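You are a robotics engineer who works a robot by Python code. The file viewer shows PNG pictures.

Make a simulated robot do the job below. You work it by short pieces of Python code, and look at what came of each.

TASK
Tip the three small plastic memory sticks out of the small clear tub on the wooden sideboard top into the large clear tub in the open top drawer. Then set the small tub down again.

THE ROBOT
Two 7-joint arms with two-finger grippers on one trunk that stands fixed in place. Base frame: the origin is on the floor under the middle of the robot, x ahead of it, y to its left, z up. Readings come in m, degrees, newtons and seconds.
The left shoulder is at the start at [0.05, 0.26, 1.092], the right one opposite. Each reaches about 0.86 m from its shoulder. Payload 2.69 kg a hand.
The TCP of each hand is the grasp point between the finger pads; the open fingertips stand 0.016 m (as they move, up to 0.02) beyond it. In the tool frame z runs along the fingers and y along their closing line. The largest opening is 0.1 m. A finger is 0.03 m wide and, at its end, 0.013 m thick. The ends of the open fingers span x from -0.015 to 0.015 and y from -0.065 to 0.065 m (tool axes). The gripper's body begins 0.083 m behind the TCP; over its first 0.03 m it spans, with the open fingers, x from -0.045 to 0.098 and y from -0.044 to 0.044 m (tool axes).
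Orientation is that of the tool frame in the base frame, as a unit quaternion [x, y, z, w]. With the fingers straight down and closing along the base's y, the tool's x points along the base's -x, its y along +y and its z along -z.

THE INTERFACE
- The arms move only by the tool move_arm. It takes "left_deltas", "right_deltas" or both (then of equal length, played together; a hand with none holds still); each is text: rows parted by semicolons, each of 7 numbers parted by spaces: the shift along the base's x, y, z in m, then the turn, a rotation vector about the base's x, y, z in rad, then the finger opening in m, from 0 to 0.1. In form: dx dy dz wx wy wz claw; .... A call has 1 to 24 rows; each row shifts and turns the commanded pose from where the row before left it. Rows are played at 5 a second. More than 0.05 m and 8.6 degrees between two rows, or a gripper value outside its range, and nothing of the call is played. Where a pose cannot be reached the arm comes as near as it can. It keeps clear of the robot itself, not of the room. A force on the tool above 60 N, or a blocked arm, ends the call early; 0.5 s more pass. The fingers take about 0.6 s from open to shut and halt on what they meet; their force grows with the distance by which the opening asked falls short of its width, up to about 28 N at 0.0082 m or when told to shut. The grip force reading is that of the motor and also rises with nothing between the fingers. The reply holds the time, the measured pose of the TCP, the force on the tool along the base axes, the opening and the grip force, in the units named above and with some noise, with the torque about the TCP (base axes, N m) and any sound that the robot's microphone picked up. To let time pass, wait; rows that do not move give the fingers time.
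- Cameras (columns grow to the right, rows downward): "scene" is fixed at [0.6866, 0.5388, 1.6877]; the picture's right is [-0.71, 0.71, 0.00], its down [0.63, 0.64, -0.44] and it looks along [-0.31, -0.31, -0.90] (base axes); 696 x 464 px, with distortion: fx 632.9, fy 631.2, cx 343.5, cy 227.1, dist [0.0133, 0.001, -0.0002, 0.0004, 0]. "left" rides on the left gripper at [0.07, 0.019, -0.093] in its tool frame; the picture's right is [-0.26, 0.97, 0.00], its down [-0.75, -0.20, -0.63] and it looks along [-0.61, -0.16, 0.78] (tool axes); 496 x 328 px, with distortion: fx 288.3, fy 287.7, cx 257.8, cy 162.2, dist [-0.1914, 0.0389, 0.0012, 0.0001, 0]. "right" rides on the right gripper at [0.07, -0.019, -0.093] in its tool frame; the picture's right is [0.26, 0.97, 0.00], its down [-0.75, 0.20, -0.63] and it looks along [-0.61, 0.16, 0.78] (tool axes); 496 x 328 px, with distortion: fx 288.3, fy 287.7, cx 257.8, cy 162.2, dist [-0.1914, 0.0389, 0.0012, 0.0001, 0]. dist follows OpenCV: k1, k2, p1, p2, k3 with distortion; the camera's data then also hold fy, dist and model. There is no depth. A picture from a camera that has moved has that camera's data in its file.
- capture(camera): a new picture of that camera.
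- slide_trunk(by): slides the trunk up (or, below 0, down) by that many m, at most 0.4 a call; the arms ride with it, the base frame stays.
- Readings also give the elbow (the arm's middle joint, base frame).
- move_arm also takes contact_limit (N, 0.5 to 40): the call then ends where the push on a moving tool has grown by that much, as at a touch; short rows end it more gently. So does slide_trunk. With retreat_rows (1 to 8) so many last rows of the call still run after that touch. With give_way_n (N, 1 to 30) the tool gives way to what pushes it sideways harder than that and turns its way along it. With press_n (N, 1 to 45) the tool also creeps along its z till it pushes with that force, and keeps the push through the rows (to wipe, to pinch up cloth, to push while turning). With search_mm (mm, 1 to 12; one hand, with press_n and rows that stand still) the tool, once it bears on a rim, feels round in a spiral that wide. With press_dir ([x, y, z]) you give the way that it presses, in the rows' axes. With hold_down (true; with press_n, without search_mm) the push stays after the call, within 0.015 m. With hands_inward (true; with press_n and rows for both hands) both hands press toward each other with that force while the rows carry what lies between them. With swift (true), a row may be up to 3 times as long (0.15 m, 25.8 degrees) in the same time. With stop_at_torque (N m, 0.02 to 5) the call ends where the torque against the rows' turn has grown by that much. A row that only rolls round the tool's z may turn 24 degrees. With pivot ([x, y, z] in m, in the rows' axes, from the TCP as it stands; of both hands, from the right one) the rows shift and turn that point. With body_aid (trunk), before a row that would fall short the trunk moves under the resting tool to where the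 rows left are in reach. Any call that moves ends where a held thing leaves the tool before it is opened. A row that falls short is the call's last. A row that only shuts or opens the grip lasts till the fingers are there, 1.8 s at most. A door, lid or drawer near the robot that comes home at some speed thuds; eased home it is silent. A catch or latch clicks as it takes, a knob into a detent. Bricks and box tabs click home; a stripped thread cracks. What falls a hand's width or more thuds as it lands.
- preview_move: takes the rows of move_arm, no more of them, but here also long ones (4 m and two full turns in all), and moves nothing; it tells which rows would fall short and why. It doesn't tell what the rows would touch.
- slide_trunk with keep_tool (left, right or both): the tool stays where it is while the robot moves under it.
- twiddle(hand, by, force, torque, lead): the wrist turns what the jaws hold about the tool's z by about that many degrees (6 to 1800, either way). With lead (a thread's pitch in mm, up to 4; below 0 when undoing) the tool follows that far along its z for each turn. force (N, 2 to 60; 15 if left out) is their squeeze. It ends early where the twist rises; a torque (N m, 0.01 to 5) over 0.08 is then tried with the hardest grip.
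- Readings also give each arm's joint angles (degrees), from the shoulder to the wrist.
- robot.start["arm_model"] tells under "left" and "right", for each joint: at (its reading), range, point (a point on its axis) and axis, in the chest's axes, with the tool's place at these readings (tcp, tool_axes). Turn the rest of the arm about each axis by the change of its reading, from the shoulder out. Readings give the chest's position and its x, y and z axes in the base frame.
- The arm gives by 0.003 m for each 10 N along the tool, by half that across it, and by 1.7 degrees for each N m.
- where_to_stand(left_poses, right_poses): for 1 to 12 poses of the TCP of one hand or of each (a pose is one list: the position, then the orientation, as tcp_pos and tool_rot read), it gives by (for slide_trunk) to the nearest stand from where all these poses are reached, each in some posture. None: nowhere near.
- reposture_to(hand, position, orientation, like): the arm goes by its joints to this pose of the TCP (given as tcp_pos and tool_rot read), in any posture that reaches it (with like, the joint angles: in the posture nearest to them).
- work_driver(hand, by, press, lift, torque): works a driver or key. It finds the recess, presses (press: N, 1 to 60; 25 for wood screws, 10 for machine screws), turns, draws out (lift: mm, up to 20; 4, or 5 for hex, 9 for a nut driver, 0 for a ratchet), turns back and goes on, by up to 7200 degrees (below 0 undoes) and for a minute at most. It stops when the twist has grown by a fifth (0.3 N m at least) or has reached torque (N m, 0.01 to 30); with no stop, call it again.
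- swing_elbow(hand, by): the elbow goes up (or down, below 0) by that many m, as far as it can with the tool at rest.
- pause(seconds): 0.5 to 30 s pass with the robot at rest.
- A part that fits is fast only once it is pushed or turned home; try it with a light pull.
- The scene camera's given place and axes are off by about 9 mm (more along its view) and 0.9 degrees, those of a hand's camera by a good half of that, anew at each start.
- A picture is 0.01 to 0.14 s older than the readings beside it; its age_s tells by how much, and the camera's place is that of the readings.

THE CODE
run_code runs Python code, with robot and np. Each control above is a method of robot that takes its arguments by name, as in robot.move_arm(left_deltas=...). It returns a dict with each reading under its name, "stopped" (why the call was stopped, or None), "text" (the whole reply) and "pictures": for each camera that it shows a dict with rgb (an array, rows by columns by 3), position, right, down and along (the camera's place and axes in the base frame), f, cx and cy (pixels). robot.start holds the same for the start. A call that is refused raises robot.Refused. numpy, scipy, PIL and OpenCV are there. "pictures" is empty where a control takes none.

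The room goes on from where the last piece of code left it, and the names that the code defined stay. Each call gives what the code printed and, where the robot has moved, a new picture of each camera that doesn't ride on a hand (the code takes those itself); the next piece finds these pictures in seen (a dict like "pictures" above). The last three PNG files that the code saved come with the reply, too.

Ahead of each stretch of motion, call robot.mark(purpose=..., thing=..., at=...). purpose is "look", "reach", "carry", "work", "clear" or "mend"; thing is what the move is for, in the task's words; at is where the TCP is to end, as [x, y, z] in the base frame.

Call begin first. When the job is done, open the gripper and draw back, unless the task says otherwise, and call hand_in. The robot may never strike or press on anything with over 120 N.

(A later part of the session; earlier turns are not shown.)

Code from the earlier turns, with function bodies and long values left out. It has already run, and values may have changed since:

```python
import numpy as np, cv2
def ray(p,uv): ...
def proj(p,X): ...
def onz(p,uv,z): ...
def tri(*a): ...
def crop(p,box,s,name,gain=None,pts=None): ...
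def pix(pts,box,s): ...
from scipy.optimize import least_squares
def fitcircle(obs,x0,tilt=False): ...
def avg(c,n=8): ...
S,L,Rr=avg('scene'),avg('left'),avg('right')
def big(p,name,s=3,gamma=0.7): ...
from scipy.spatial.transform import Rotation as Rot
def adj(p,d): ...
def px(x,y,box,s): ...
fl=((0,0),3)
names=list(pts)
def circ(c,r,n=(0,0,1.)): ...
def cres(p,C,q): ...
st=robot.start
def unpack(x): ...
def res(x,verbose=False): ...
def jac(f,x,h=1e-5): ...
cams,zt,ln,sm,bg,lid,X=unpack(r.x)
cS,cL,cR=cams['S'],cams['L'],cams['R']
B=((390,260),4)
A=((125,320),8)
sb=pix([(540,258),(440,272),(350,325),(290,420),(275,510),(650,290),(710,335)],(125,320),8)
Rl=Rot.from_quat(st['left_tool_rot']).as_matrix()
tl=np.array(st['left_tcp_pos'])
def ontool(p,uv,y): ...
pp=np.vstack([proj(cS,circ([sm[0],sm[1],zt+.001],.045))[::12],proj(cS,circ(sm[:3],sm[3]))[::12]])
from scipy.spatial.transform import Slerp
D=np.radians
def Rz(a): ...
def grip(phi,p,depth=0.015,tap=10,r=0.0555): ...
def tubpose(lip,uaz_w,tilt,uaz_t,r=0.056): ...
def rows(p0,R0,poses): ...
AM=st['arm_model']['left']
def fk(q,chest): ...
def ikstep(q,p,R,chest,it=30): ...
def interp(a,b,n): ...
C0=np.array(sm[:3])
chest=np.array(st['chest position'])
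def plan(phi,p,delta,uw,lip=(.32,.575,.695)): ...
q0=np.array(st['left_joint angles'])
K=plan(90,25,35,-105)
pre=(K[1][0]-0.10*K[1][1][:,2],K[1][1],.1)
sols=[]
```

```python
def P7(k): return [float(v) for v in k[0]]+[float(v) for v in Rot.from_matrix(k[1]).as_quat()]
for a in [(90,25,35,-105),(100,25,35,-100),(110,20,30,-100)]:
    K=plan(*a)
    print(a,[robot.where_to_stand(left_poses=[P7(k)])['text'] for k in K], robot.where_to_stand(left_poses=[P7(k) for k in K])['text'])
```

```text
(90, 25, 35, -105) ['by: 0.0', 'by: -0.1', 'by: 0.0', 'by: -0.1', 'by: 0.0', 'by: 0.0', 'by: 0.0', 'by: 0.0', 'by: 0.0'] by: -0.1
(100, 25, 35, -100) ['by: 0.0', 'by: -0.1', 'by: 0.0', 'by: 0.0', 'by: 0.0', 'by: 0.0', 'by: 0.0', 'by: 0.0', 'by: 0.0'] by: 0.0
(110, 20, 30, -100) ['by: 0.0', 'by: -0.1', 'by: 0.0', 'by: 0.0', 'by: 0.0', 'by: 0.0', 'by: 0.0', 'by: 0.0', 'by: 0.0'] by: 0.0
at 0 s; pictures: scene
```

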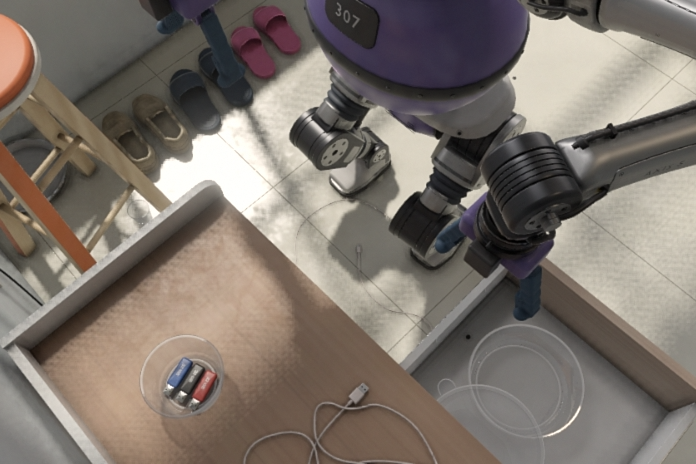

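```python
PHI,PIT=92,25
gp,gR=grip(PHI,PIT)
G=C0+gp
pre=(G-0.10*gR[:,2],gR)
q1,e=ikstep([58,30,-35,73,50,-85,22],pre[0],pre[1],chest,100);print(q1,e)
robot.mark(purpose='reach',thing='small clear tub',at=[float(v) for v in G])
r=robot.reposture_to(hand='left',position=P7(pre)[:3],orientation=P7(pre)[3:],like=[float(v) for v in q1])
print(r['text']);last=r
L1=avg('left',6)
def adjhand(p,r):
    # carry the fitted mount correction with the tool
    Rn=Rot.from_quat(r['left_tool_rot']).as_matrix();d=bundle[6:12]
    return adj(p,np.r_[Rn@Rl.T@d[:3],Rn@Rl.T@d[3:]])
bundle=np.array([0.004,-0.0039,-0.0083,-0.0058,-0.0109,0.0097,-0.0039,0.0003,0.0019,0.0039,-0.0019,-0.0005])
c1=adjhand(L1,r);r1=r
pp=np.vstack([proj(c1,circ([sm[0],sm[1],zt+.001],.045))[::12],proj(c1,circ(sm[:3],sm[3]))[::12]])
crop(L1,(0,0,496,328),3,'a.png',1,pp)
```

```text
[ 57.6742  30.9159 -34.788   74.4516  49.0755 -86.4603  25.2907] 1.2623683006793316e-06
time_s: 3.2
left_tcp_pos: [0.6738, 0.2964, 0.8817]
left_tool_rot: [-0.036, 0.972, -0.081, 0.217]
left_force: [0.0, 0.1, 0.1]
left_wrist_torque: [-0.02, -0.01, 0.0]
left_width: 0.1
left_grasp_force: 0.1
left_joint angles: [57.3, 31.0, -34.6, 74.7, 49.0, -86.4, 25.3]
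left_elbow: [0.3058, 0.4241, 0.9509]
right_tcp_pos: [0.4439, 0.0218, 1.0836]
right_tool_rot: [0.001, 1.0, 0.0, 0.0]
right_force: [0.2, -0.1, -0.5]
right_wrist_torque: [0.01, 0.0, 0.01]
right_width: 0.0998
right_grasp_force: 0.1
right_joint angles: [117.0, 7.0, -90.9, 80.5, -63.8, 96.6, -105.1]
right_elbow: [0.3453, -0.2809, 1.243]
trunk travel left (down, up): [-0.15, 0.173]
chest position: [-0.0003, -0.0002, 1.0928]
chest axes: [[1.0, -0.0001, 0.0], [0.0001, 1.0, -0.0001], [0.0, 0.0001, 1.0]]
at 3 s; pictures: scene, a.png
```

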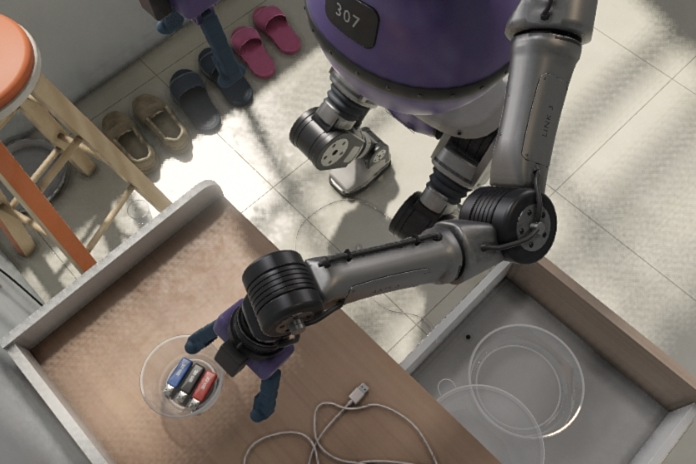

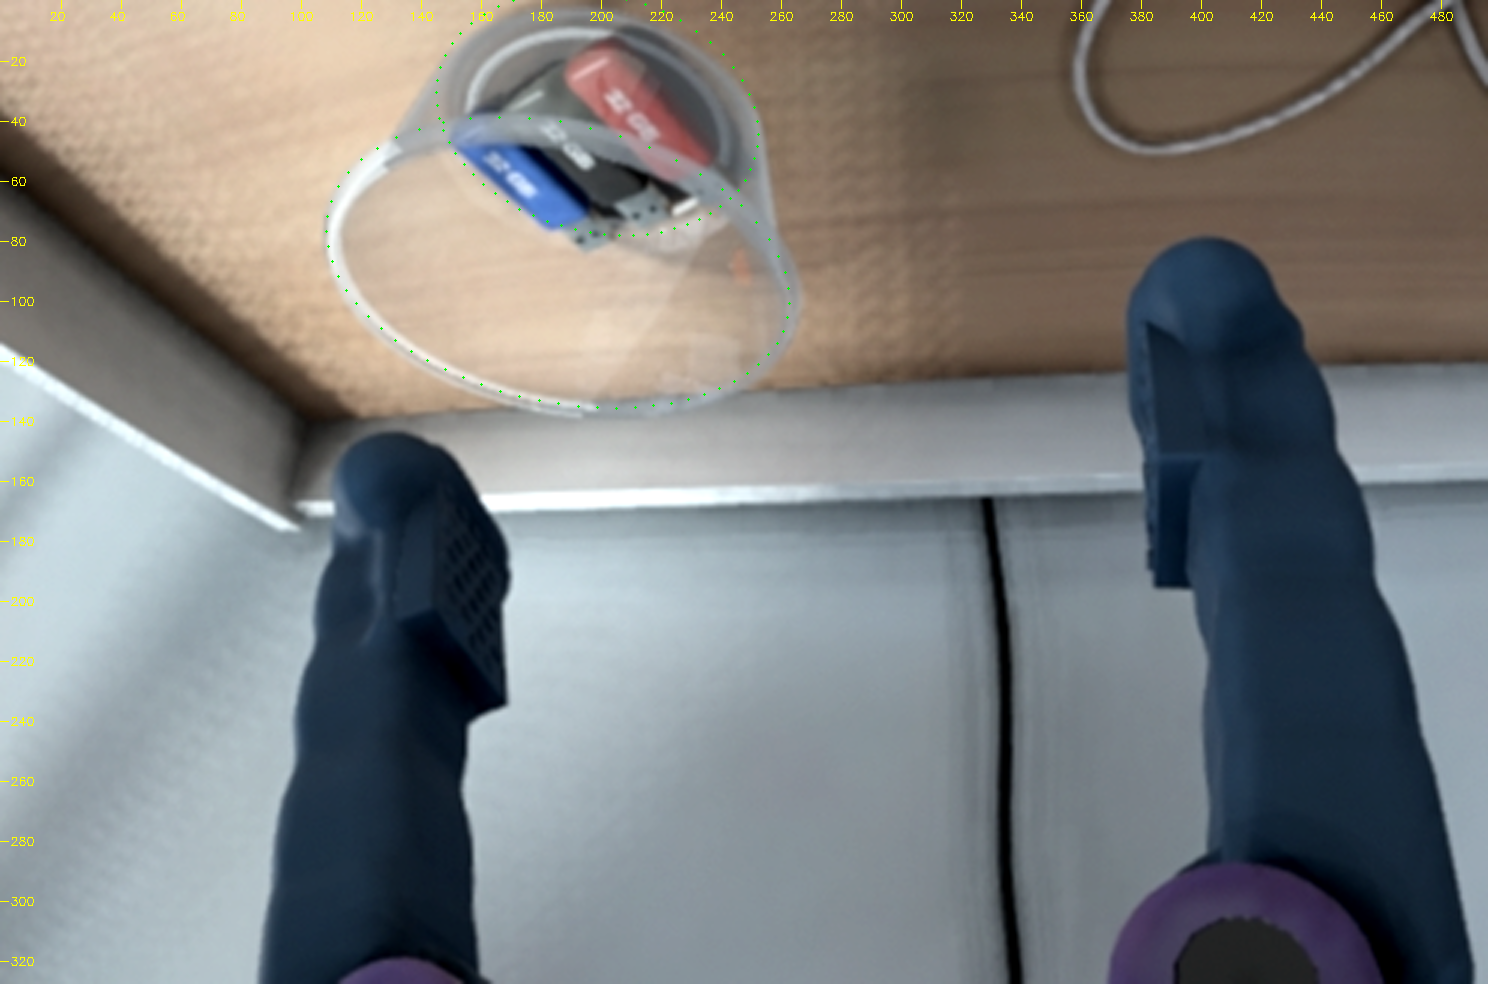

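```python
sL1=[px(*a,*fl) for a in [(385,155),(345,195),(334,240),(350,292),(400,345),(480,388),(580,409),(660,410),(740,385),(785,335),(790,290),(760,230),(690,172),(600,133),(520,122),(450,130)]]
R1=Rot.from_quat(r1['left_tool_rot']).as_matrix()
def res2(x):
    d=x[6:12];c=adj(L1,np.r_[R1@Rl.T@d[:3],R1@Rl.T@d[3:]])
    cams_,zt_,ln_,sm_,bg_,lid_,X_=unpack(x)
    o=[res(x),cres(c,circ(sm_[:3],sm_[3]),sL1)/.7]
    for n,uv in [('red',(633,113)),('blk',(568,145)),('c2',(308,424)),('c3',(297,503))]:
        o.append((proj(c,X_[names.index(n)])[0]-px(*uv,*fl))/1.2)
    return np.concatenate(o)
xx=np.r_[bundle_all] if 'bundle_all' in globals() else np.r_[0.004,-0.0039,-0.0083,-0.0058,-0.0109,0.0097,bundle[6:],-0.0027,0.0021,0.0001,-0.0047,0.0127,-0.0029,zt,ln,sm,bg,lid,X.ravel()]
rr=least_squares(res2,xx,jac=lambda x:jac(res2,x),loss='soft_l1',x_scale=0.01,max_nfev=30)
print(rr.fun[-24:].round(1))
bundle_all=rr.x;bundle=rr.x[:12]
cams,zt,ln,sm,bg,lid,X=unpack(rr.x);cS=cams['S']
print(rr.x[:18].reshape(3,6));print('zt',zt,ln,'\nsmall',sm,'\nbig',bg,'\nlid',lid)
C0=np.array(sm[:3]);G=C0+gp
def cur(r): return np.array(r['left_tcp_pos']),Rot.from_quat(r['left_tool_rot']).as_matrix()
UT=PHI-180+35
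def pourpose(lip,uw,tilt):
    c,Rt=tubpose(lip,uw,tilt,UT);return (c+Rt@gp,Rt@gR,0.)
K=[(G,gR,.04),(G+[0,0,.06],gR,0.)]+[pourpose(*a) for a in [((.55,.36,.87),-60,5),((.40,.50,.83),-70,12),((.335,.56,.76),-82,35),((.32,.575,.715),-95,60),((.32,.58,.70),-103,80),((.32,.58,.695),-105,100),((.32,.58,.695),-105,115),((.32,.58,.70),-105,130)]]
p,R=cur(last)
print(robot.preview_move(left_deltas=rows(p,R,K)))
q=np.array(last['left_joint angles']);c=(p,R,.1)
for k in K:
    for s in interp(c,k,10): q,e=ikstep(q,s[0],s[1],chest)
    c=k;pt=fk(q,chest)[2];print(k[0].round(3),q.round(0),round(e,4),'elb',pt[3].round(2),'wr',pt[5].round(3))
```

```text
[-0.3 -0.5 -0.5  0.2  0.5  0.8 -0.3  0.5  0.4 -0.5 -0.5 -0.5  0.   1.5  1.2 -0.  -0.3  0.3 -0.5 -0.2  1.4 -1.  -2.3 -0.4]
[[ 0.0048 -0.0027 -0.0055 -0.005  -0.0094  0.0113]
 [-0.0058  0.0008  0.0036  0.0052 -0.0011  0.002 ]
 [-0.0035  0.002   0.0008 -0.0046  0.0118 -0.0006]]
zt 0.7484891999970076 [ 0.4806  0.8643 -0.0073  0.    ] 
small [0.7184 0.2307 0.8072 0.0564] 
big [0.3358 0.5699 0.6714 0.089  0.6183 0.0687] 
lid [0.4623 0.5865 0.6542 0.0922 0.4082 0.0653]
{'stopped': None, 'text': 'every row is in reach', 'every row is in reach': '', 'pictures': {}}
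[0.717 0.284 0.792] [ 57.  23. -38.  56.  46. -73.  18.] 0.0 elb [0.32 0.38 0.94] wr [0.629 0.313 0.975]
[0.717 0.284 0.852] [ 62.  24. -37.  59.  47. -80.  20.] 0.0 elb [0.33 0.38 0.96] wr [0.629 0.313 1.035]
[0.526 0.462 0.864] [ 32.  62. -19.  96.  69. -84.  12.] 0.0 elb [0.15 0.55 0.97] wr [0.451 0.488 1.053]
[0.394 0.605 0.836] [-26.  69.  34.  97.  78. -82. -20.] 0.0 elb [0.02 0.57 0.99] wr [0.333 0.621 1.031]
[0.353 0.653 0.805] [-37.  66.  39. 102.  58. -80. -32.] 0.0 elb [-0.01  0.57  0.98] wr [0.307 0.604 0.998]
[0.356 0.635 0.794] [-44.  67.  31. 115.  29. -75. -26.] 0.0 elb [-0.02  0.57  0.99] wr [0.293 0.519 0.951]
[0.357 0.604 0.795] [-45.  71.  16. 123.   1. -78. -14.] 0.0 elb [-0.01  0.57  1.  ] wr [0.268 0.453 0.902]
[0.349 0.57  0.795] [-28.  67. -13. 122. -28. -92. -11.] 0.0 elb [0.   0.56 0.96] wr [0.248 0.396 0.838]
[0.342 0.545 0.791] [-20.  59. -26. 116. -50. -99. -14.] 0.0 elb [0.   0.54 0.92] wr [0.24  0.367 0.783]
[0.336 0.521 0.786] [ -15.   53.  -34.  107.  -69. -104.  -16.] 0.0 elb [0.01 0.52 0.88] wr [0.236 0.352 0.726]
at 3 s; pictures: scene
```

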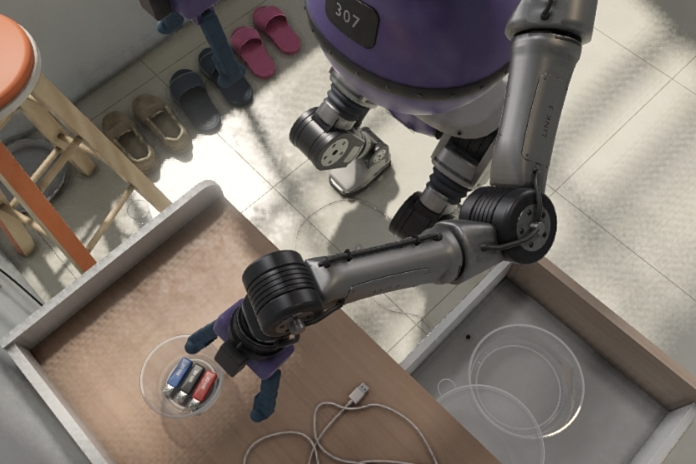

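```python
p,R=cur(last)
ss=[.12,.32,.55,.75,.9,.98,1.]
ws=[.07,.04,.034,.034,.034,.034,.034]
sl=Slerp([0,1],Rot.from_matrix([R,gR]))
poses=[(p+(G-p)*s,sl(s).as_matrix(),w) for s,w in zip(ss,ws)]
robot.mark(purpose='reach',thing='small clear tub',at=[float(v) for v in G])
last=robot.move_arm(left_deltas=rows(p,R,poses));print(last['text'][:420],G)
L2=avg('left',4);c2=adjhand(L2,last)
pp=np.vstack([proj(c2,circ([sm[0],sm[1],zt+.001],.045))[::12],proj(c2,circ(sm[:3],sm[3]))[::12]])
crop(L2,(0,0,496,328),3,'a.png',1,pp)
```

```text
time_s: 4.9
left_tcp_pos: [0.716, 0.284, 0.7928]
left_tool_rot: [-0.036, 0.972, -0.081, 0.216]
left_force: [0.4, 0.4, -0.3]
left_wrist_torque: [0.03, 0.0, 0.01]
left_width: 0.034
left_grasp_force: 0.0
left_joint angles: [56.7, 23.2, -37.1, 56.2, 45.4, -72.8, 18.2]
left_elbow: [0.3155, 0.3783, 0.9342]
right_tcp_pos: [0.4439, 0.0218, 1.0837]
right_tool_rot: [0.001, 1.0, 0.0, 0.0]
right_force: [-0.4, -0.1, 0.0]
right_wr [0.7166 0.2835 0.7924]
at 5 s; pictures: scene, a.png
```

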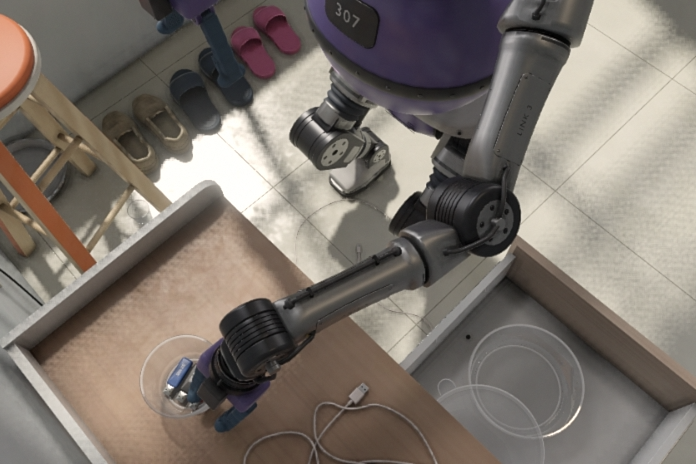

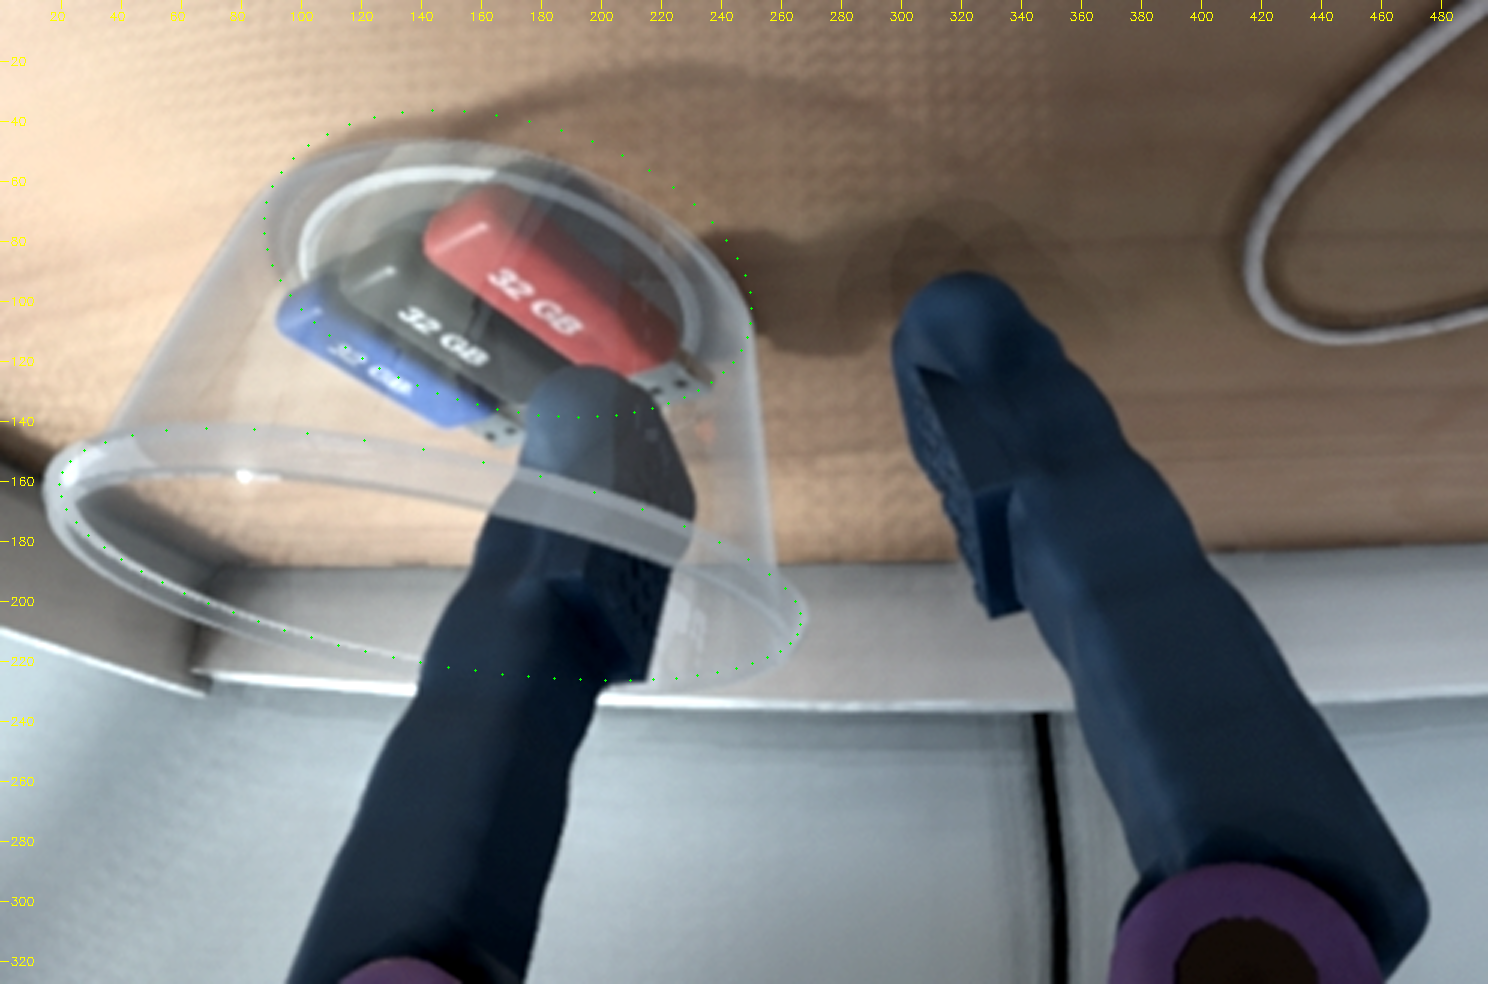

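```python
robot.mark(purpose='reach',thing='small clear tub',at=[float(v) for v in G])
last=robot.move_arm(left_deltas='0 0 0 0 0 0 0.016; 0 0 0 0 0 0 0.007; 0 0 0 0 0 0 0');print(last['text'][:330])
L3=avg('left',4);c3=adjhand(L3,last);r3=last
pp=np.vstack([proj(c3,circ([sm[0],sm[1],zt+.001],.045))[::12],proj(c3,circ(sm[:3],sm[3]))[::12]])
crop(L3,(0,0,496,328),3,'a.png',1,pp)
```

```text
time_s: 6.2
left_tcp_pos: [0.7162, 0.2836, 0.7933]
left_tool_rot: [-0.036, 0.972, -0.082, 0.216]
left_force: [0.3, 0.6, -0.8]
left_mean force: [0.1, -0.05, -0.02]
left_wrist_torque: [-0.01, 0.02, -0.01]
left_width: 0.0038
left_grasp_force: 25.7
left_joint angles: [56.7, 23.2, -37.0, 56.2, 45.4, -72.8, 18.2]
left_elbow: [0.3155,
at 6 s; pictures: scene, a.png
```

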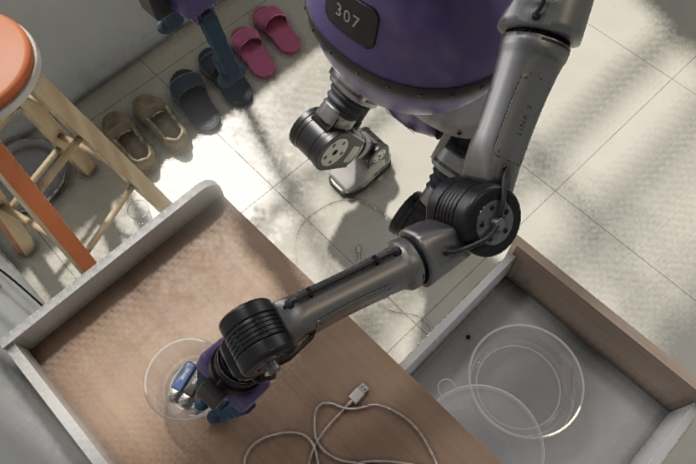

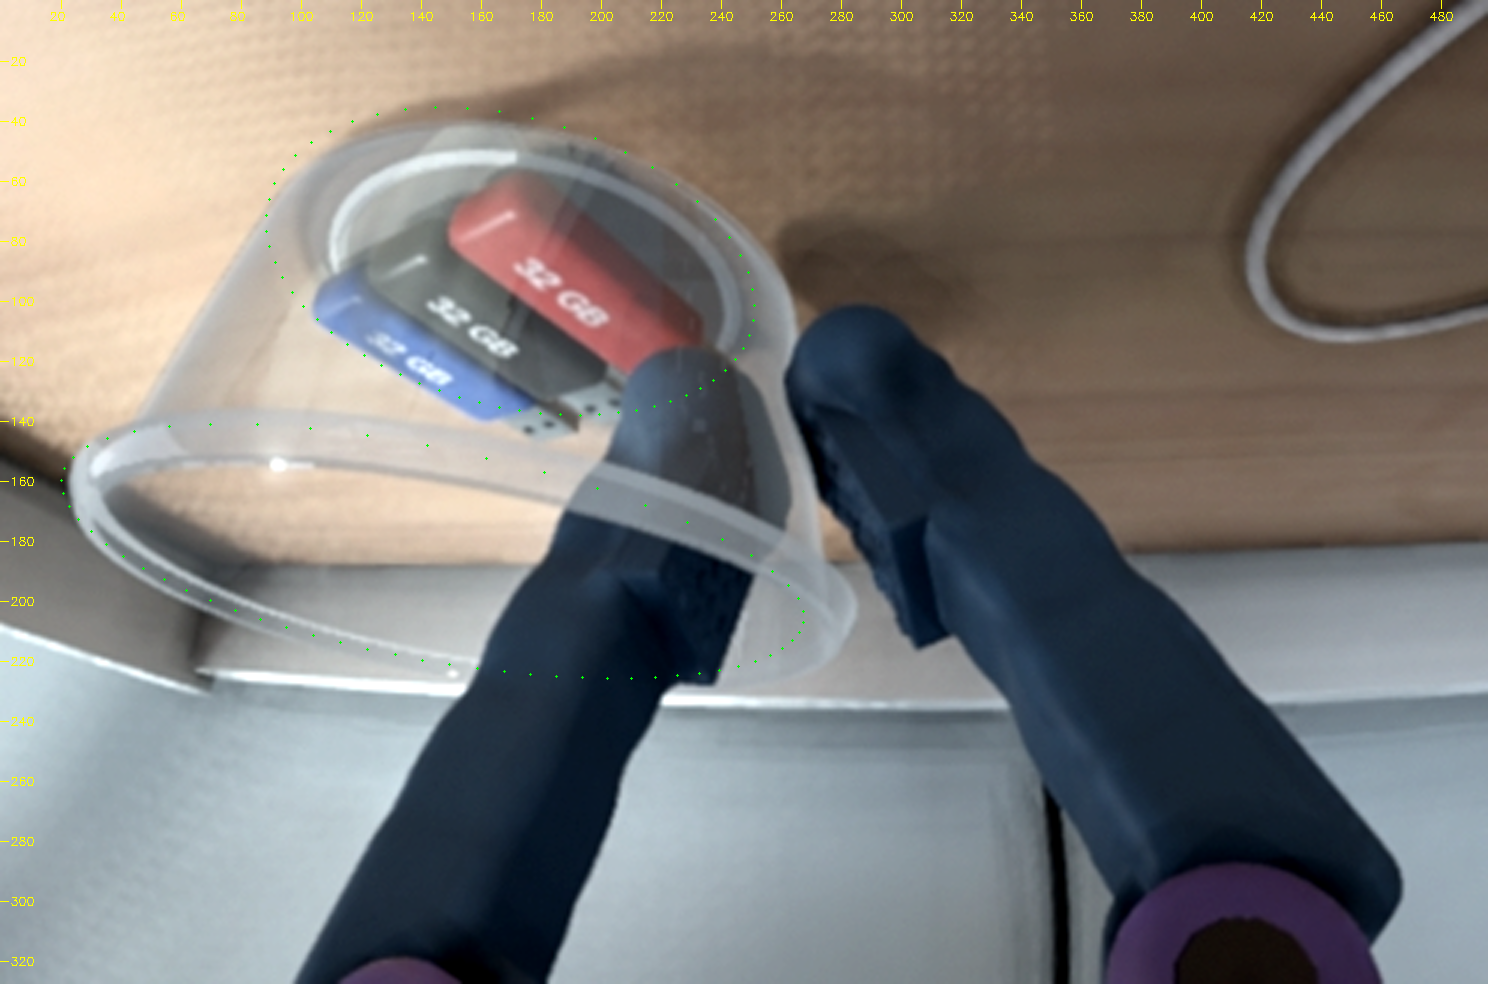

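```python
G3,R3=cur(r3)
robot.mark(purpose='carry',thing='small clear tub',at=[float(v) for v in G+[-.015,.008,.05]])
last=robot.move_arm(left_deltas='0 0 0.005 0 0 0 0; 0 0 0.012 0 0 0 0; -0.004 0.002 0.016 0 0 0 0; -0.007 0.004 0.012 0 0 0 0; -0.004 0.002 0.005 0 0 0 0');print(last['text'][:330])
L4=avg('left',4);c4=adjhand(L4,last);r4=last
crop(L4,(0,0,496,328),3,'a.png',1)
```

```text
time_s: 7.7
left_tcp_pos: [0.7011, 0.2932, 0.8426]
left_tool_rot: [-0.036, 0.972, -0.082, 0.216]
left_force: [-0.2, -0.3, -0.7]
left_wrist_torque: [-0.03, -0.03, 0.0]
left_width: 0.0038
left_grasp_force: 25.4
left_joint angles: [57.6, 26.7, -35.4, 64.6, 46.6, -80.1, 20.9]
left_elbow: [0.3141, 0.3961, 0.9407]
right_tcp_pos: [0.44
at 8 s; pictures: scene, a.png
```

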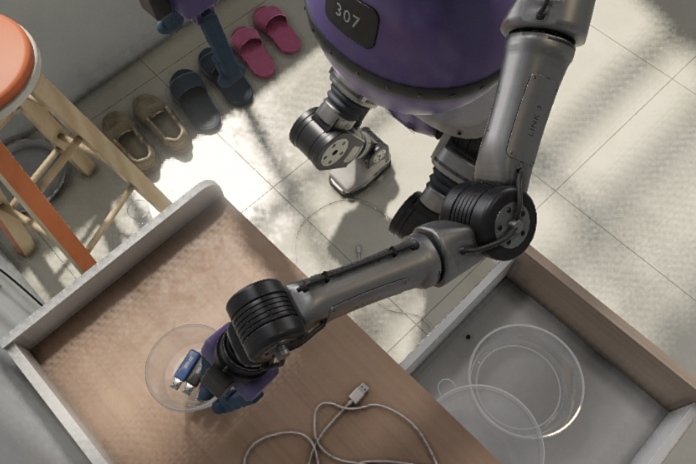

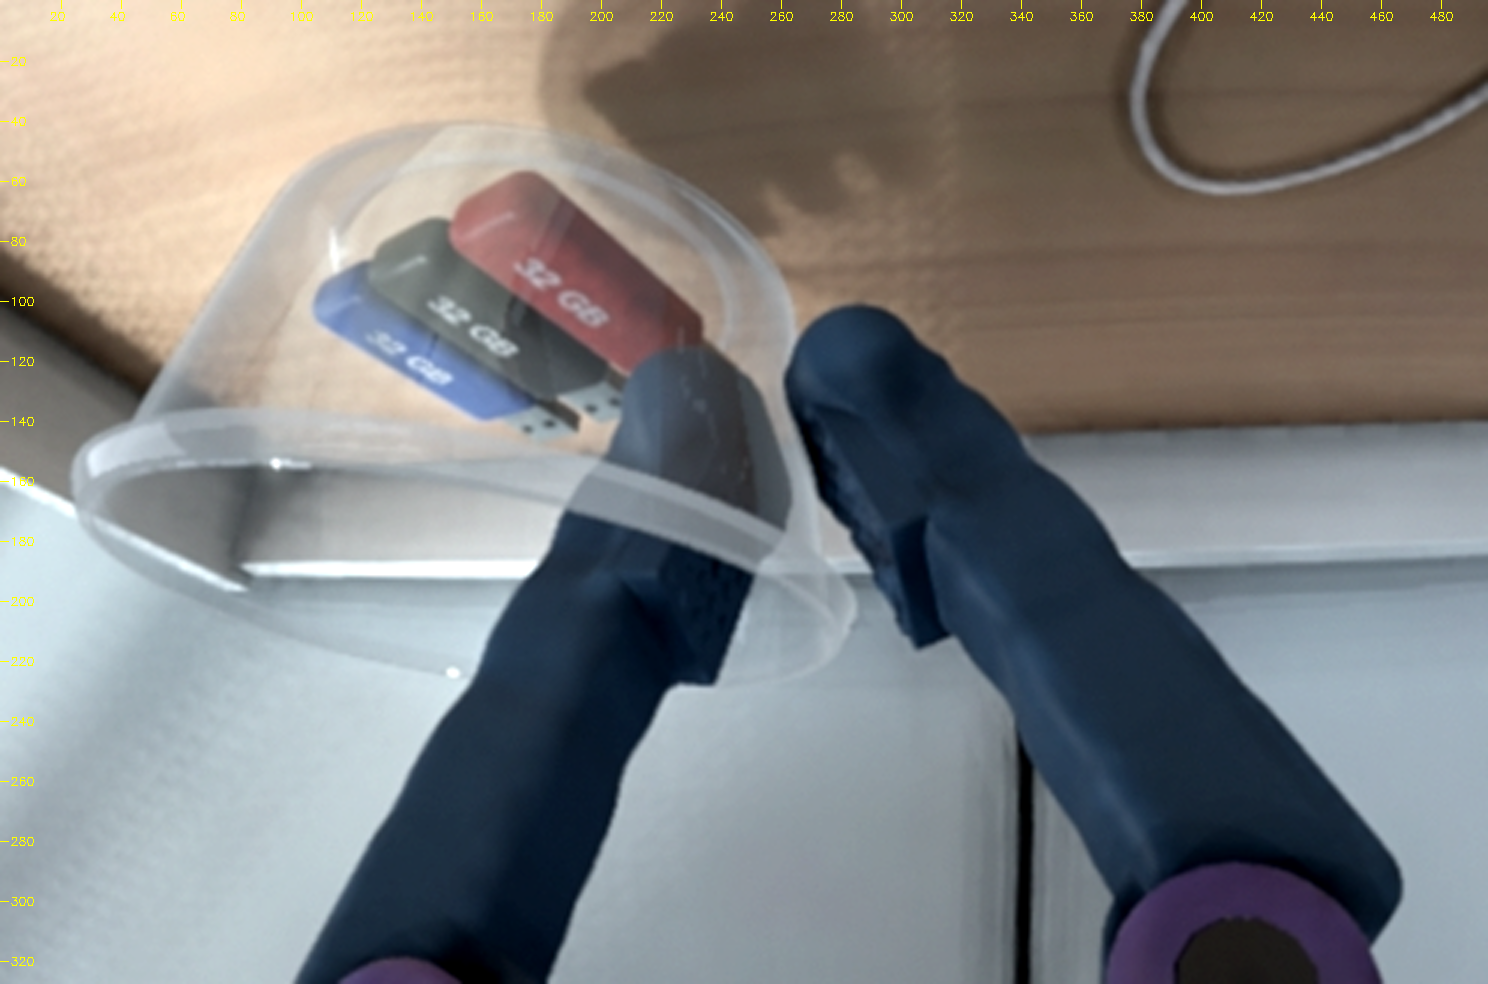

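```python
rim2=[px(*a,*fl) for a in [(245,476),(130,480),(70,500),(110,555),(200,603),(330,648),(400,662),(700,665),(780,645),(790,615),(740,588),(600,545),(450,505)]]
rim3=[px(*a,*fl) for a in [(278,464),(160,468),(95,492),(130,550),(220,600),(350,648),(452,673),(750,668),(825,640),(838,612),(780,574),(640,528),(480,488)]]
for c,q in [(c2,rim2),(c3,rim3)]:
    f=lambda x:np.r_[cres(c,circ(x[:3],.0555,(x[3],x[4],1)),q),x[3]/.05,x[4]/.05]
    o=least_squares(f,[*C0,0,0],jac=lambda x:jac(f,x),x_scale=.01);print(o.x,np.abs(o.fun).mean())
sS3=avg('scene',4)
fit3=o.x
# tub frame in tool frame
C3=np.array([fit3[0],fit3[1],C0[2]])
gp=G3-C3;gR=R3;print(gp)
def pourpose(lip,uw,tilt):
    c,Rt=tubpose(lip,uw,tilt,UT);return (c+Rt@gp,Rt@gR,0.)
tubpts=np.vstack([circ([0,0,h],r_)[::20] for h,r_ in [(0.001,.0585),(-.005,.0585),(-.02,.053),(-.04,.049),(-.054,.046),(-.0587,.04)]])
tub_tool=(tubpts-gp)@gR
def box(x0,x1,y0,y1,z0,z1,n=5): return np.array([[x,y,z] for x in np.linspace(x0,x1,n) for y in np.linspace(y0,y1,n) for z in np.linspace(z0,z1,n)])
hand_tool=np.vstack([box(-.045,.098,-.044,.044,-.125,-.083),box(-.02,.02,-.055,.055,-.1,-.04),box(-.015,.015,-.02,.02,-.04,.02),box(-.045,.045,-.045,.045,-.2,-.125)])
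def dbox(Pn,lo,hi): return np.linalg.norm(np.maximum(0,np.maximum(np.array(lo)-Pn,Pn-np.array(hi))),axis=1).min()
from scipy.spatial import cKDTree
lidT=cKDTree(np.vstack([circ(lid[:3]+np.array([0,0,.003]),r_,(lid[4],lid[5],1))[::4] for r_ in np.linspace(.01,lid[3]+.002,12)]));rimT=cKDTree(circ(bg[:3],bg[3]))
def clear(k):
    out=[]
    for Pt in (tub_tool,hand_tool):
        W=Pt@k[1].T+k[0]
        out+= [dbox(W,(.48,0,0),(.9,1,.7485)),dbox(W,(.19,.415,.6),(.5,.436,.70)),dbox(W,(.17,.39,.59),(.197,.8,.73)),lidT.query(W)[0].min(),rimT.query(W)[0].min()]
    return np.array(out)
from scipy.interpolate import PchipInterpolator
# present pose as lip / heading / tilt
p4,R4=cur(r4)
lip4=p4-gp+.056*np.array([np.cos(D(UT)),np.sin(D(UT)),0]);print(lip4,UT)
key=np.array([[0,*lip4,UT,0],[2,lip4[0]-.025,lip4[1]+.02,lip4[2]+.008,UT-1,0],[7,.57,.345,.868,-60,3],[12,.405,.49,.845,-70,9],[16,.335,.55,.79,-80,22],[20,.318,.572,.735,-92,42],[23,.315,.578,.712,-98,55]])
f=PchipInterpolator(key[:,0],key[:,1:])
path=[pourpose(v[:3],v[3],v[4]) for v in f(np.arange(1,24))]
key2=np.array([[0,.315,.578,.712,-98,55],[4,.312,.582,.697,-103,75],[9,.312,.585,.69,-105,95],[15,.312,.585,.692,-105,112],[20,.312,.585,.70,-105,128]])
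f2=PchipInterpolator(key2[:,0],key2[:,1:])
path2=[pourpose(v[:3],v[3],v[4]) for v in f2(np.arange(1,21))]
q=np.array(r4['left_joint angles']);pv=(p4,R4)
for k in path+path2:
    q,e=ikstep(q,k[0],k[1],chest);print(k[0].round(3),round(np.linalg.norm(k[0]-pv[0]),3),round(np.degrees(Rot.from_matrix(k[1]@pv[1].T).magnitude()),1),(clear(k)*1000).round(),q.round());pv=k
print(robot.preview_move(left_deltas=rows(p4,R4,(path+path2)[::2]))['text'])
```

```text
[ 0.7204  0.2295  0.8084  0.0485 -0.0077] 1.2735961213008447
[ 0.7193  0.2362  0.809   0.0331 -0.0058] 1.2824403396375665
[-0.0031  0.0474 -0.0139]
[0.7379 0.2011 0.8565] -53
[0.691 0.302 0.848] 0.014 0.4 [ 54. 232. 474. 312. 369.  71. 198. 397. 275. 307.] [ 57.  28. -35.  67.  48. -82.  21.]
[0.678 0.314 0.851] 0.019 0.6 [ 57. 218. 459. 298. 353.  75. 192. 385. 266. 295.] [ 55.  31. -34.  71.  49. -83.  21.]
[0.658 0.332 0.852] 0.026 0.8 [ 59. 196. 437. 277. 329.  76. 185. 369. 253. 278.] [ 52.  35. -32.  76.  51. -84.  20.]
[0.633 0.356 0.854] 0.035 1.2 [ 60. 169. 407. 250. 298.  78. 182. 348. 238. 258.] [ 49.  40. -30.  82.  54. -85.  19.]
[0.604 0.383 0.856] 0.04 1.4 [ 61. 143. 374. 222. 263.  80. 163. 325. 224. 239.] [ 45.  45. -27.  87.  58. -86.  17.]
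[0.574 0.413 0.858] 0.042 1.6 [ 61. 122. 341. 195. 229.  82. 148. 301. 206. 226.] [ 40.  51. -24.  91.  62. -86.  15.]
[0.544 0.441 0.859] 0.041 1.7 [ 62. 114. 310. 173. 199.  84. 140. 280. 189. 216.] [ 34.  58. -20.  95.  66. -85.  12.]
[0.514 0.471 0.859] 0.043 1.9 [ 61. 112. 280. 154. 172.  84. 138. 258. 175. 191.] [ 26.  64. -15.  97.  72. -82.   9.]
[0.481 0.504 0.858] 0.046 2.1 [ 58. 106. 246. 136. 149.  83. 143. 233. 163. 171.] [ 14.  73.  -7.  99.  79. -77.   4.]
[0.448 0.536 0.854] 0.046 2.4 [ 54. 103. 213. 122. 136.  87. 154. 210. 149. 159.] [-12.  81.  12.  99.  87. -70.  -3.]
[0.419 0.566 0.85 ] 0.042 2.6 [ 60. 108. 182. 113. 126.  94. 169. 192. 138. 154.] [-23.  74.  29.  99.  84. -78. -11.]
[0.396 0.59  0.846] 0.033 2.8 [ 71. 116. 158. 102. 118. 102. 183. 179. 130. 151.] [-26.  70.  36.  98.  81. -82. -18.]
[0.378 0.609 0.84 ] 0.027 3.3 [ 83. 123. 137.  89. 114. 109. 194. 168. 124. 146.] [-29.  67.  40.  97.  79. -84. -24.]
[0.362 0.625 0.831] 0.025 4.0 [ 95. 132. 115.  76. 109. 115. 201. 156. 119. 137.] [-31.  65.  42.  97.  76. -85. -29.]
[0.35  0.638 0.822] 0.02 4.5 [105. 140.  97.  65.  99. 120. 206. 146. 114. 128.] [-33.  64.  44.  97.  73. -85. -33.]
[0.344 0.647 0.813] 0.013 4.7 [109. 141.  86.  58.  85. 121. 210. 138. 107. 118.] [-35.  64.  44.  98.  70. -83. -36.]
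[0.343 0.652 0.806] 0.009 5.4 [108. 140.  80.  50.  72. 118. 206. 133. 100. 109.] [-36.  64.  43.  99.  67. -82. -38.]
[0.344 0.654 0.799] 0.007 6.1 [106. 139.  77.  44.  59. 115. 199. 127.  92. 102.] [-38.  64.  42. 101.  62. -79. -39.]
[0.345 0.654 0.793] 0.006 6.2 [105. 138.  75.  38.  48. 112. 191. 122.  85.  95.] [-39.  64.  40. 103.  57. -77. -40.]
[0.347 0.651 0.789] 0.005 5.7 [104. 138.  72.  35.  40. 109. 183. 117.  80.  91.] [-41.  64.  39. 106.  51. -75. -39.]
[0.348 0.649 0.786] 0.004 5.1 [103. 138.  69.  32.  34. 107. 177. 113.  75.  88.] [-42.  64.  37. 108.  46. -73. -38.]
[0.349 0.645 0.784] 0.004 4.8 [103. 139.  68.  30.  29. 105. 170. 110.  72.  86.] [-43.  64.  36. 111.  41. -72. -36.]
[0.35  0.64  0.782] 0.005 4.5 [102. 139.  67.  28.  27. 104. 162. 107.  69.  86.] [-44.  63.  34. 113.  35. -71. -34.]
[0.349 0.633 0.784] 0.007 5.6 [103. 140.  66.  28.  27. 105. 150. 105.  69.  88.] [-45.  63.  32. 116.  27. -71. -32.]
[0.348 0.627 0.784] 0.007 5.3 [104. 140.  64.  28.  26. 106. 139. 102.  68.  89.] [-46.  63.  29. 118.  19. -71. -29.]
[0.347 0.62  0.785] 0.007 5.0 [106. 140.  63.  28.  27. 107. 128.  99.  68.  91.] [-46.  63.  26. 120.  12. -72. -26.]
[0.346 0.613 0.786] 0.007 4.7 [107. 140.  62.  27.  28. 109. 118.  95.  68.  94.] [-46.  63.  23. 122.   5. -74. -23.]
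[0.345 0.607 0.786] 0.006 4.4 [108. 139.  62.  27.  30. 111. 108.  92.  69.  96.] [-45.  63.  19. 123.  -2. -76. -20.]
[0.343 0.601 0.787] 0.006 4.3 [109. 138.  61.  26.  31. 112.  97.  87.  69.  98.] [-44.  64.  14. 123.  -9. -78. -18.]
[0.342 0.595 0.787] 0.006 4.1 [109. 137.  60.  25.  33. 114.  87.  81.  69.  92.] [-42.  64.   9. 124. -15. -80. -16.]
[0.34  0.589 0.786] 0.006 3.8 [110. 135.  59.  25.  36. 116.  77.  75.  70.  87.] [-40.  63.   4. 123. -21. -83. -15.]
[0.339 0.584 0.787] 0.006 3.5 [111. 133.  59.  25.  38. 118.  67.  70.  70.  81.] [-37.  63.   0. 123. -26. -85. -14.]
[0.337 0.578 0.787] 0.005 3.2 [112. 131.  58.  26.  38. 120.  59.  65.  71.  76.] [-35.  62.  -3. 122. -30. -87. -14.]
[0.336 0.574 0.787] 0.005 2.9 [113. 130.  57.  26.  39. 121.  52.  56.  72.  71.] [-33.  60.  -7. 122. -35. -88. -14.]
[0.335 0.569 0.787] 0.005 2.7 [113. 128.  56.  27.  39. 122.  45.  48.  73.  67.] [-32.  59.  -9. 121. -39. -90. -14.]
[0.334 0.565 0.787] 0.004 2.7 [114. 125.  56.  27.  39. 124.  39.  41.  74.  63.] [-30.  58. -12. 120. -42. -91. -15.]
[0.332 0.561 0.786] 0.005 2.7 [115. 123.  55.  28.  39. 125.  32.  34.  75.  59.] [-29.  57. -14. 119. -46. -92. -15.]
[0.331 0.556 0.786] 0.005 2.9 [115. 121.  54.  28.  39. 126.  25.  25.  76.  54.] [-28.  56. -16. 117. -50. -94. -15.]
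[0.33  0.551 0.785] 0.005 3.1 [116. 118.  54.  29.  40. 128.  17.  16.  77.  50.] [-26.  55. -18. 116. -54. -95. -15.]
[0.329 0.546 0.785] 0.005 3.1 [117. 116.  53.  30.  41. 129.   9.  11.  78.  46.] [-25.  54. -20. 114. -58. -96. -15.]
[0.327 0.542 0.785] 0.005 3.2 [117. 113.  52.  31.  42. 131.   1.   4.  80.  42.] [-24.  53. -22. 112. -62. -97. -16.]
[0.326 0.537 0.785] 0.005 3.3 [118. 110.  52.  32.  43. 132.   0.   0.  82.  38.] [-23.  51. -24. 111. -66. -98. -16.]
[0.325 0.532 0.784] 0.005 3.3 [119. 107.  51.  33.  44. 134.   0.   0.  84.  34.] [ -22.   50.  -26.  108.  -70. -100.  -16.]
every row is in reach
at 8 s; pictures: scene
```

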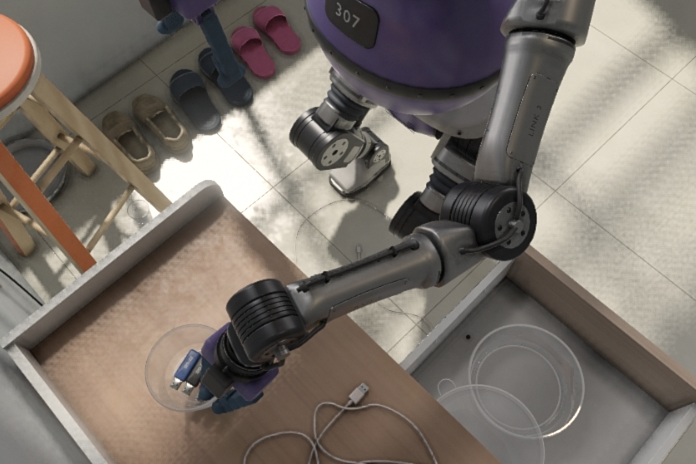

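```python
key=np.array([[0,*lip4,UT,0],[2,lip4[0]-.025,lip4[1]+.02,lip4[2]+.008,UT-1,0],[7,.57,.345,.868,-60,3],[12,.405,.49,.845,-70,9],[16,.337,.55,.79,-80,22],[20,.32,.574,.737,-90,42],[23,.316,.58,.716,-95,54]])
f=PchipInterpolator(key[:,0],key[:,1:])
path=[pourpose(v[:3],v[3],v[4]) for v in f(np.arange(1,24))]
print(np.min([clear(k) for k in path],0))
robot.mark(purpose='carry',thing='small clear tub',at=[float(v) for v in path[-1][0]])
last=robot.move_arm(left_deltas=rows(p4,R4,path));print(last['text'],path[-1][0])
L5=avg('left',4);r5=last
def adjhand(p,r):
    Rn=Rot.from_quat(r['left_tool_rot']).as_matrix();d=bundle[6:12]
    return adj(p,np.r_[Rn@Rl.T@d[:3],Rn@Rl.T@d[3:]])
c5=adjhand(L5,last)
def vis(c,Pn): 
    v=Pn-c['position'];z=v@c['along'];m=z>0.6*np.linalg.norm(v,axis=1);return proj(c,Pn[m]) if m.any() else np.zeros((0,2))
pp=np.vstack([vis(c5,circ(bg[:3],bg[3])[::8]),vis(c5,circ(lid[:3],lid[3],(lid[4],lid[5],1))[::8])])
crop(L5,(0,0,496,328),3,'a.png',1,pp)
```

```text
[0.0541 0.1033 0.0671 0.0323 0.0287 0.0714 0.1384 0.1089 0.0736 0.0877]
time_s: 12.7
left_tcp_pos: [0.3487, 0.6431, 0.7846]
left_tool_rot: [0.364, 0.883, 0.293, 0.048]
left_force: [0.9, -0.7, -1.0]
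left_wrist_torque: [0.0, 0.01, 0.0]
left_width: 0.0038
left_grasp_force: 25.8
left_joint angles: [-41.4, 62.2, 33.9, 112.3, 35.0, -73.9, -34.2]
left_elbow: [-0.0332, 0.5565, 0.9714]
right_tcp_pos: [0.4439, 0.0218, 1.0836]
right_tool_rot: [0.001, 1.0, 0.0, 0.0]
right_force: [0.1, -0.1, 0.1]
right_wrist_torque: [-0.01, -0.04, 0.0]
right_width: 0.0998
right_grasp_force: 0.1
right_joint angles: [117.1, 7.0, -90.8, 80.3, -63.8, 96.8, -105.2]
right_elbow: [0.3455, -0.2776, 1.2411]
left joints allow a turn about the tool's z of: [150.0, -360.0]
trunk travel left (down, up): [-0.15, 0.173]
chest position: [0.0003, -0.0008, 1.0908]
chest axes: [[1.0, 0.0, 0.0], [0.0, 1.0, 0.0], [0.0, 0.0, 1.0]] [0.3478 0.645  0.7853]
at 13 s; pictures: scene, a.png
```

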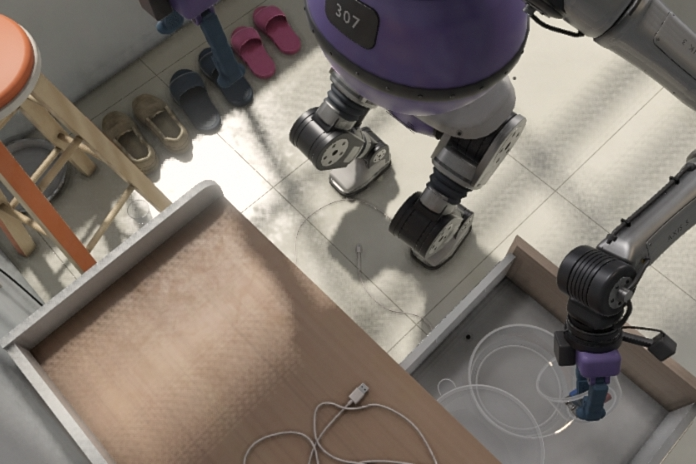

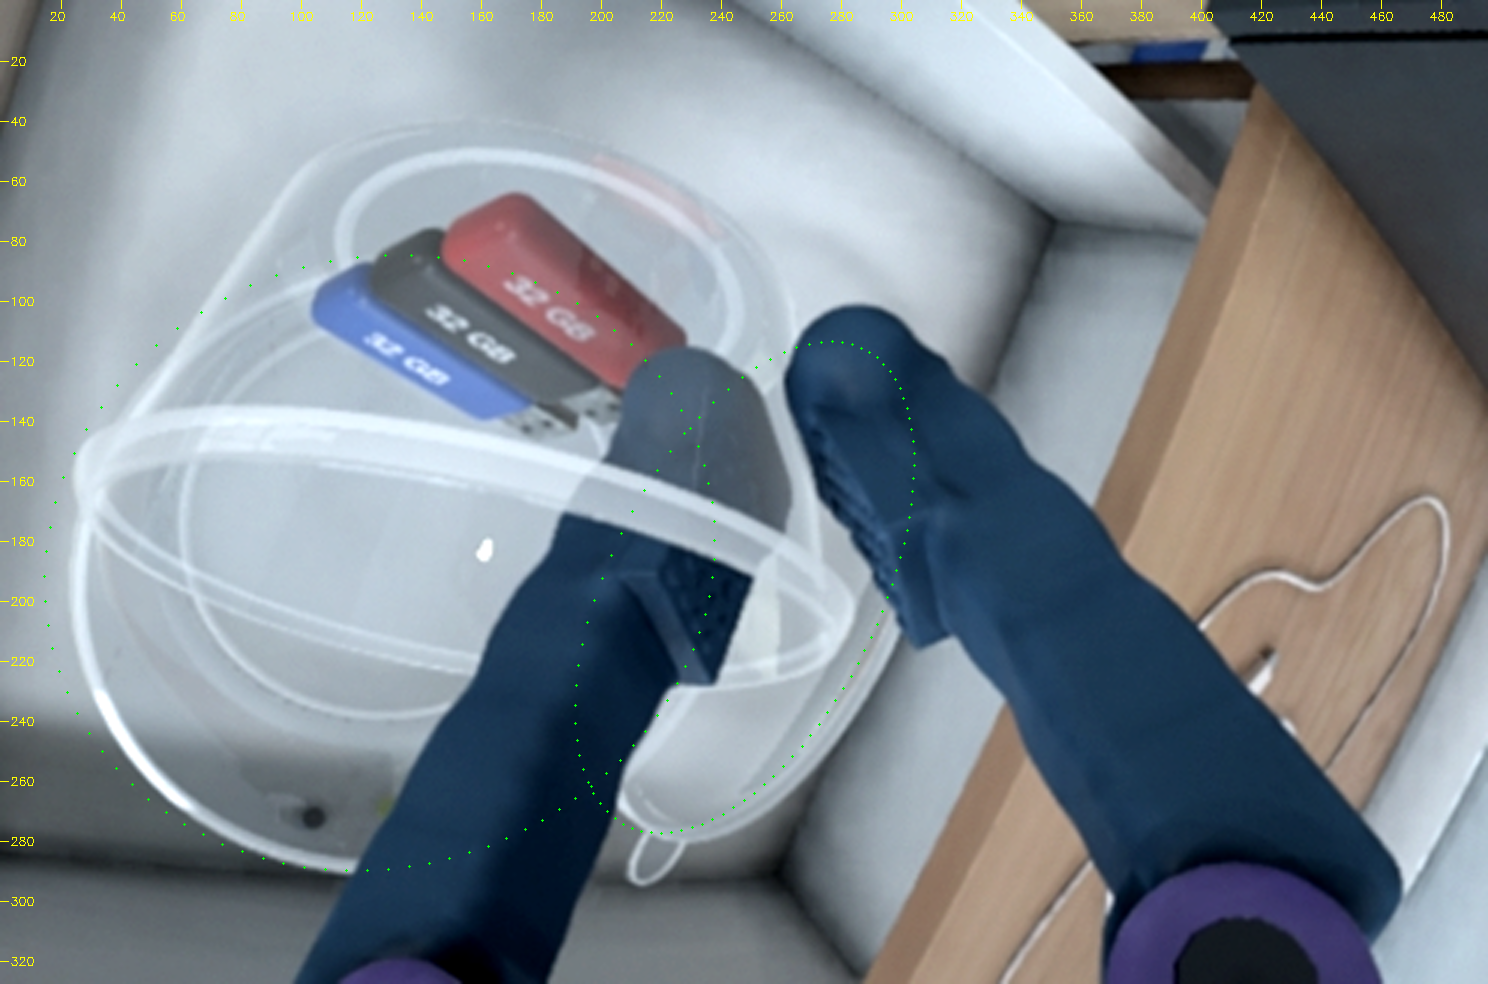

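```python
bL5=[px(*a,*fl) for a in [(300,277),(220,320),(150,400),(88,520),(78,600),(100,700),(150,775),(220,828),(290,855),(350,866)]]
bB5=[px(*a,*fl) for a in [(240,380),(195,470),(185,540),(205,615),(270,685),(360,716),(440,710)]]
lL5=[px(*a,*fl) for a in [(622,795),(650,830),(700,833),(770,790),(830,720),(880,640)]]
R5=Rot.from_quat(r5['left_tool_rot']).as_matrix()
def res3(x):
    d=x[6:12];c=adj(L5,np.r_[R5@Rl.T@d[:3],R5@Rl.T@d[3:]])
    cams_,zt_,ln_,sm_,bg_,lid_,X_=unpack(x)
    return np.concatenate([res2(x),cres(c,circ(bg_[:3],bg_[3]),bL5)/.7,cres(c,circ([bg_[0],bg_[1],bg_[4]],bg_[5]),bB5)/.7,cres(c,circ(lid_[:3],lid_[3],(lid_[4],lid_[5],1)),lL5)/1.5,(proj(c,X_[names.index('tab')])[0]-px(655,855,*fl))/2])
rr=least_squares(res3,bundle_all,jac=lambda x:jac(res3,x),loss='soft_l1',x_scale=0.01,max_nfev=30)
print(rr.fun[-25:].round(1))
bundle_all=rr.x;bundle=rr.x[:12]
cams,zt,ln,sm,bg,lid,X=unpack(rr.x);cS=cams['S']
print(rr.x[:18].reshape(3,6));print('zt',zt,ln,'\nsmall',sm,'\nbig',bg,'\nlid',lid)
S5=avg('scene',4);p5,R5=cur(r5)
crop(S5,(420,200,696,464),4,'a.png',1,np.vstack([proj(cS,hand_tool@R5.T+p5),proj(cS,tub_tool[:37]@R5.T+p5)]))
```

```text
[ 0.8  0.5 -4.1 -1.9 -0.3  0.9  1.1  0.4 -0.6 -0.7  1.  -2.3 -1.   0.2  0.5  0.2 -0.3 -0.1  1.   0.8 -0.2 -1.  -0.6  0.3 -0. ]
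[[ 0.0015 -0.0046 -0.0057 -0.007  -0.0154  0.0087]
 [-0.0015 -0.0024  0.0088  0.0065 -0.003   0.0008]
 [-0.0018  0.0032  0.0031 -0.004   0.0061 -0.0024]]
zt 0.7566849377113726 [ 0.4831  0.8645 -0.0048 -0.    ] 
small [0.7193 0.2295 0.8151 0.056 ] 
big [0.3421 0.5667 0.6781 0.0879 0.6255 0.0679] 
lid [0.467  0.5826 0.6621 0.0914 0.4285 0.0504]
at 13 s; pictures: a.png
```

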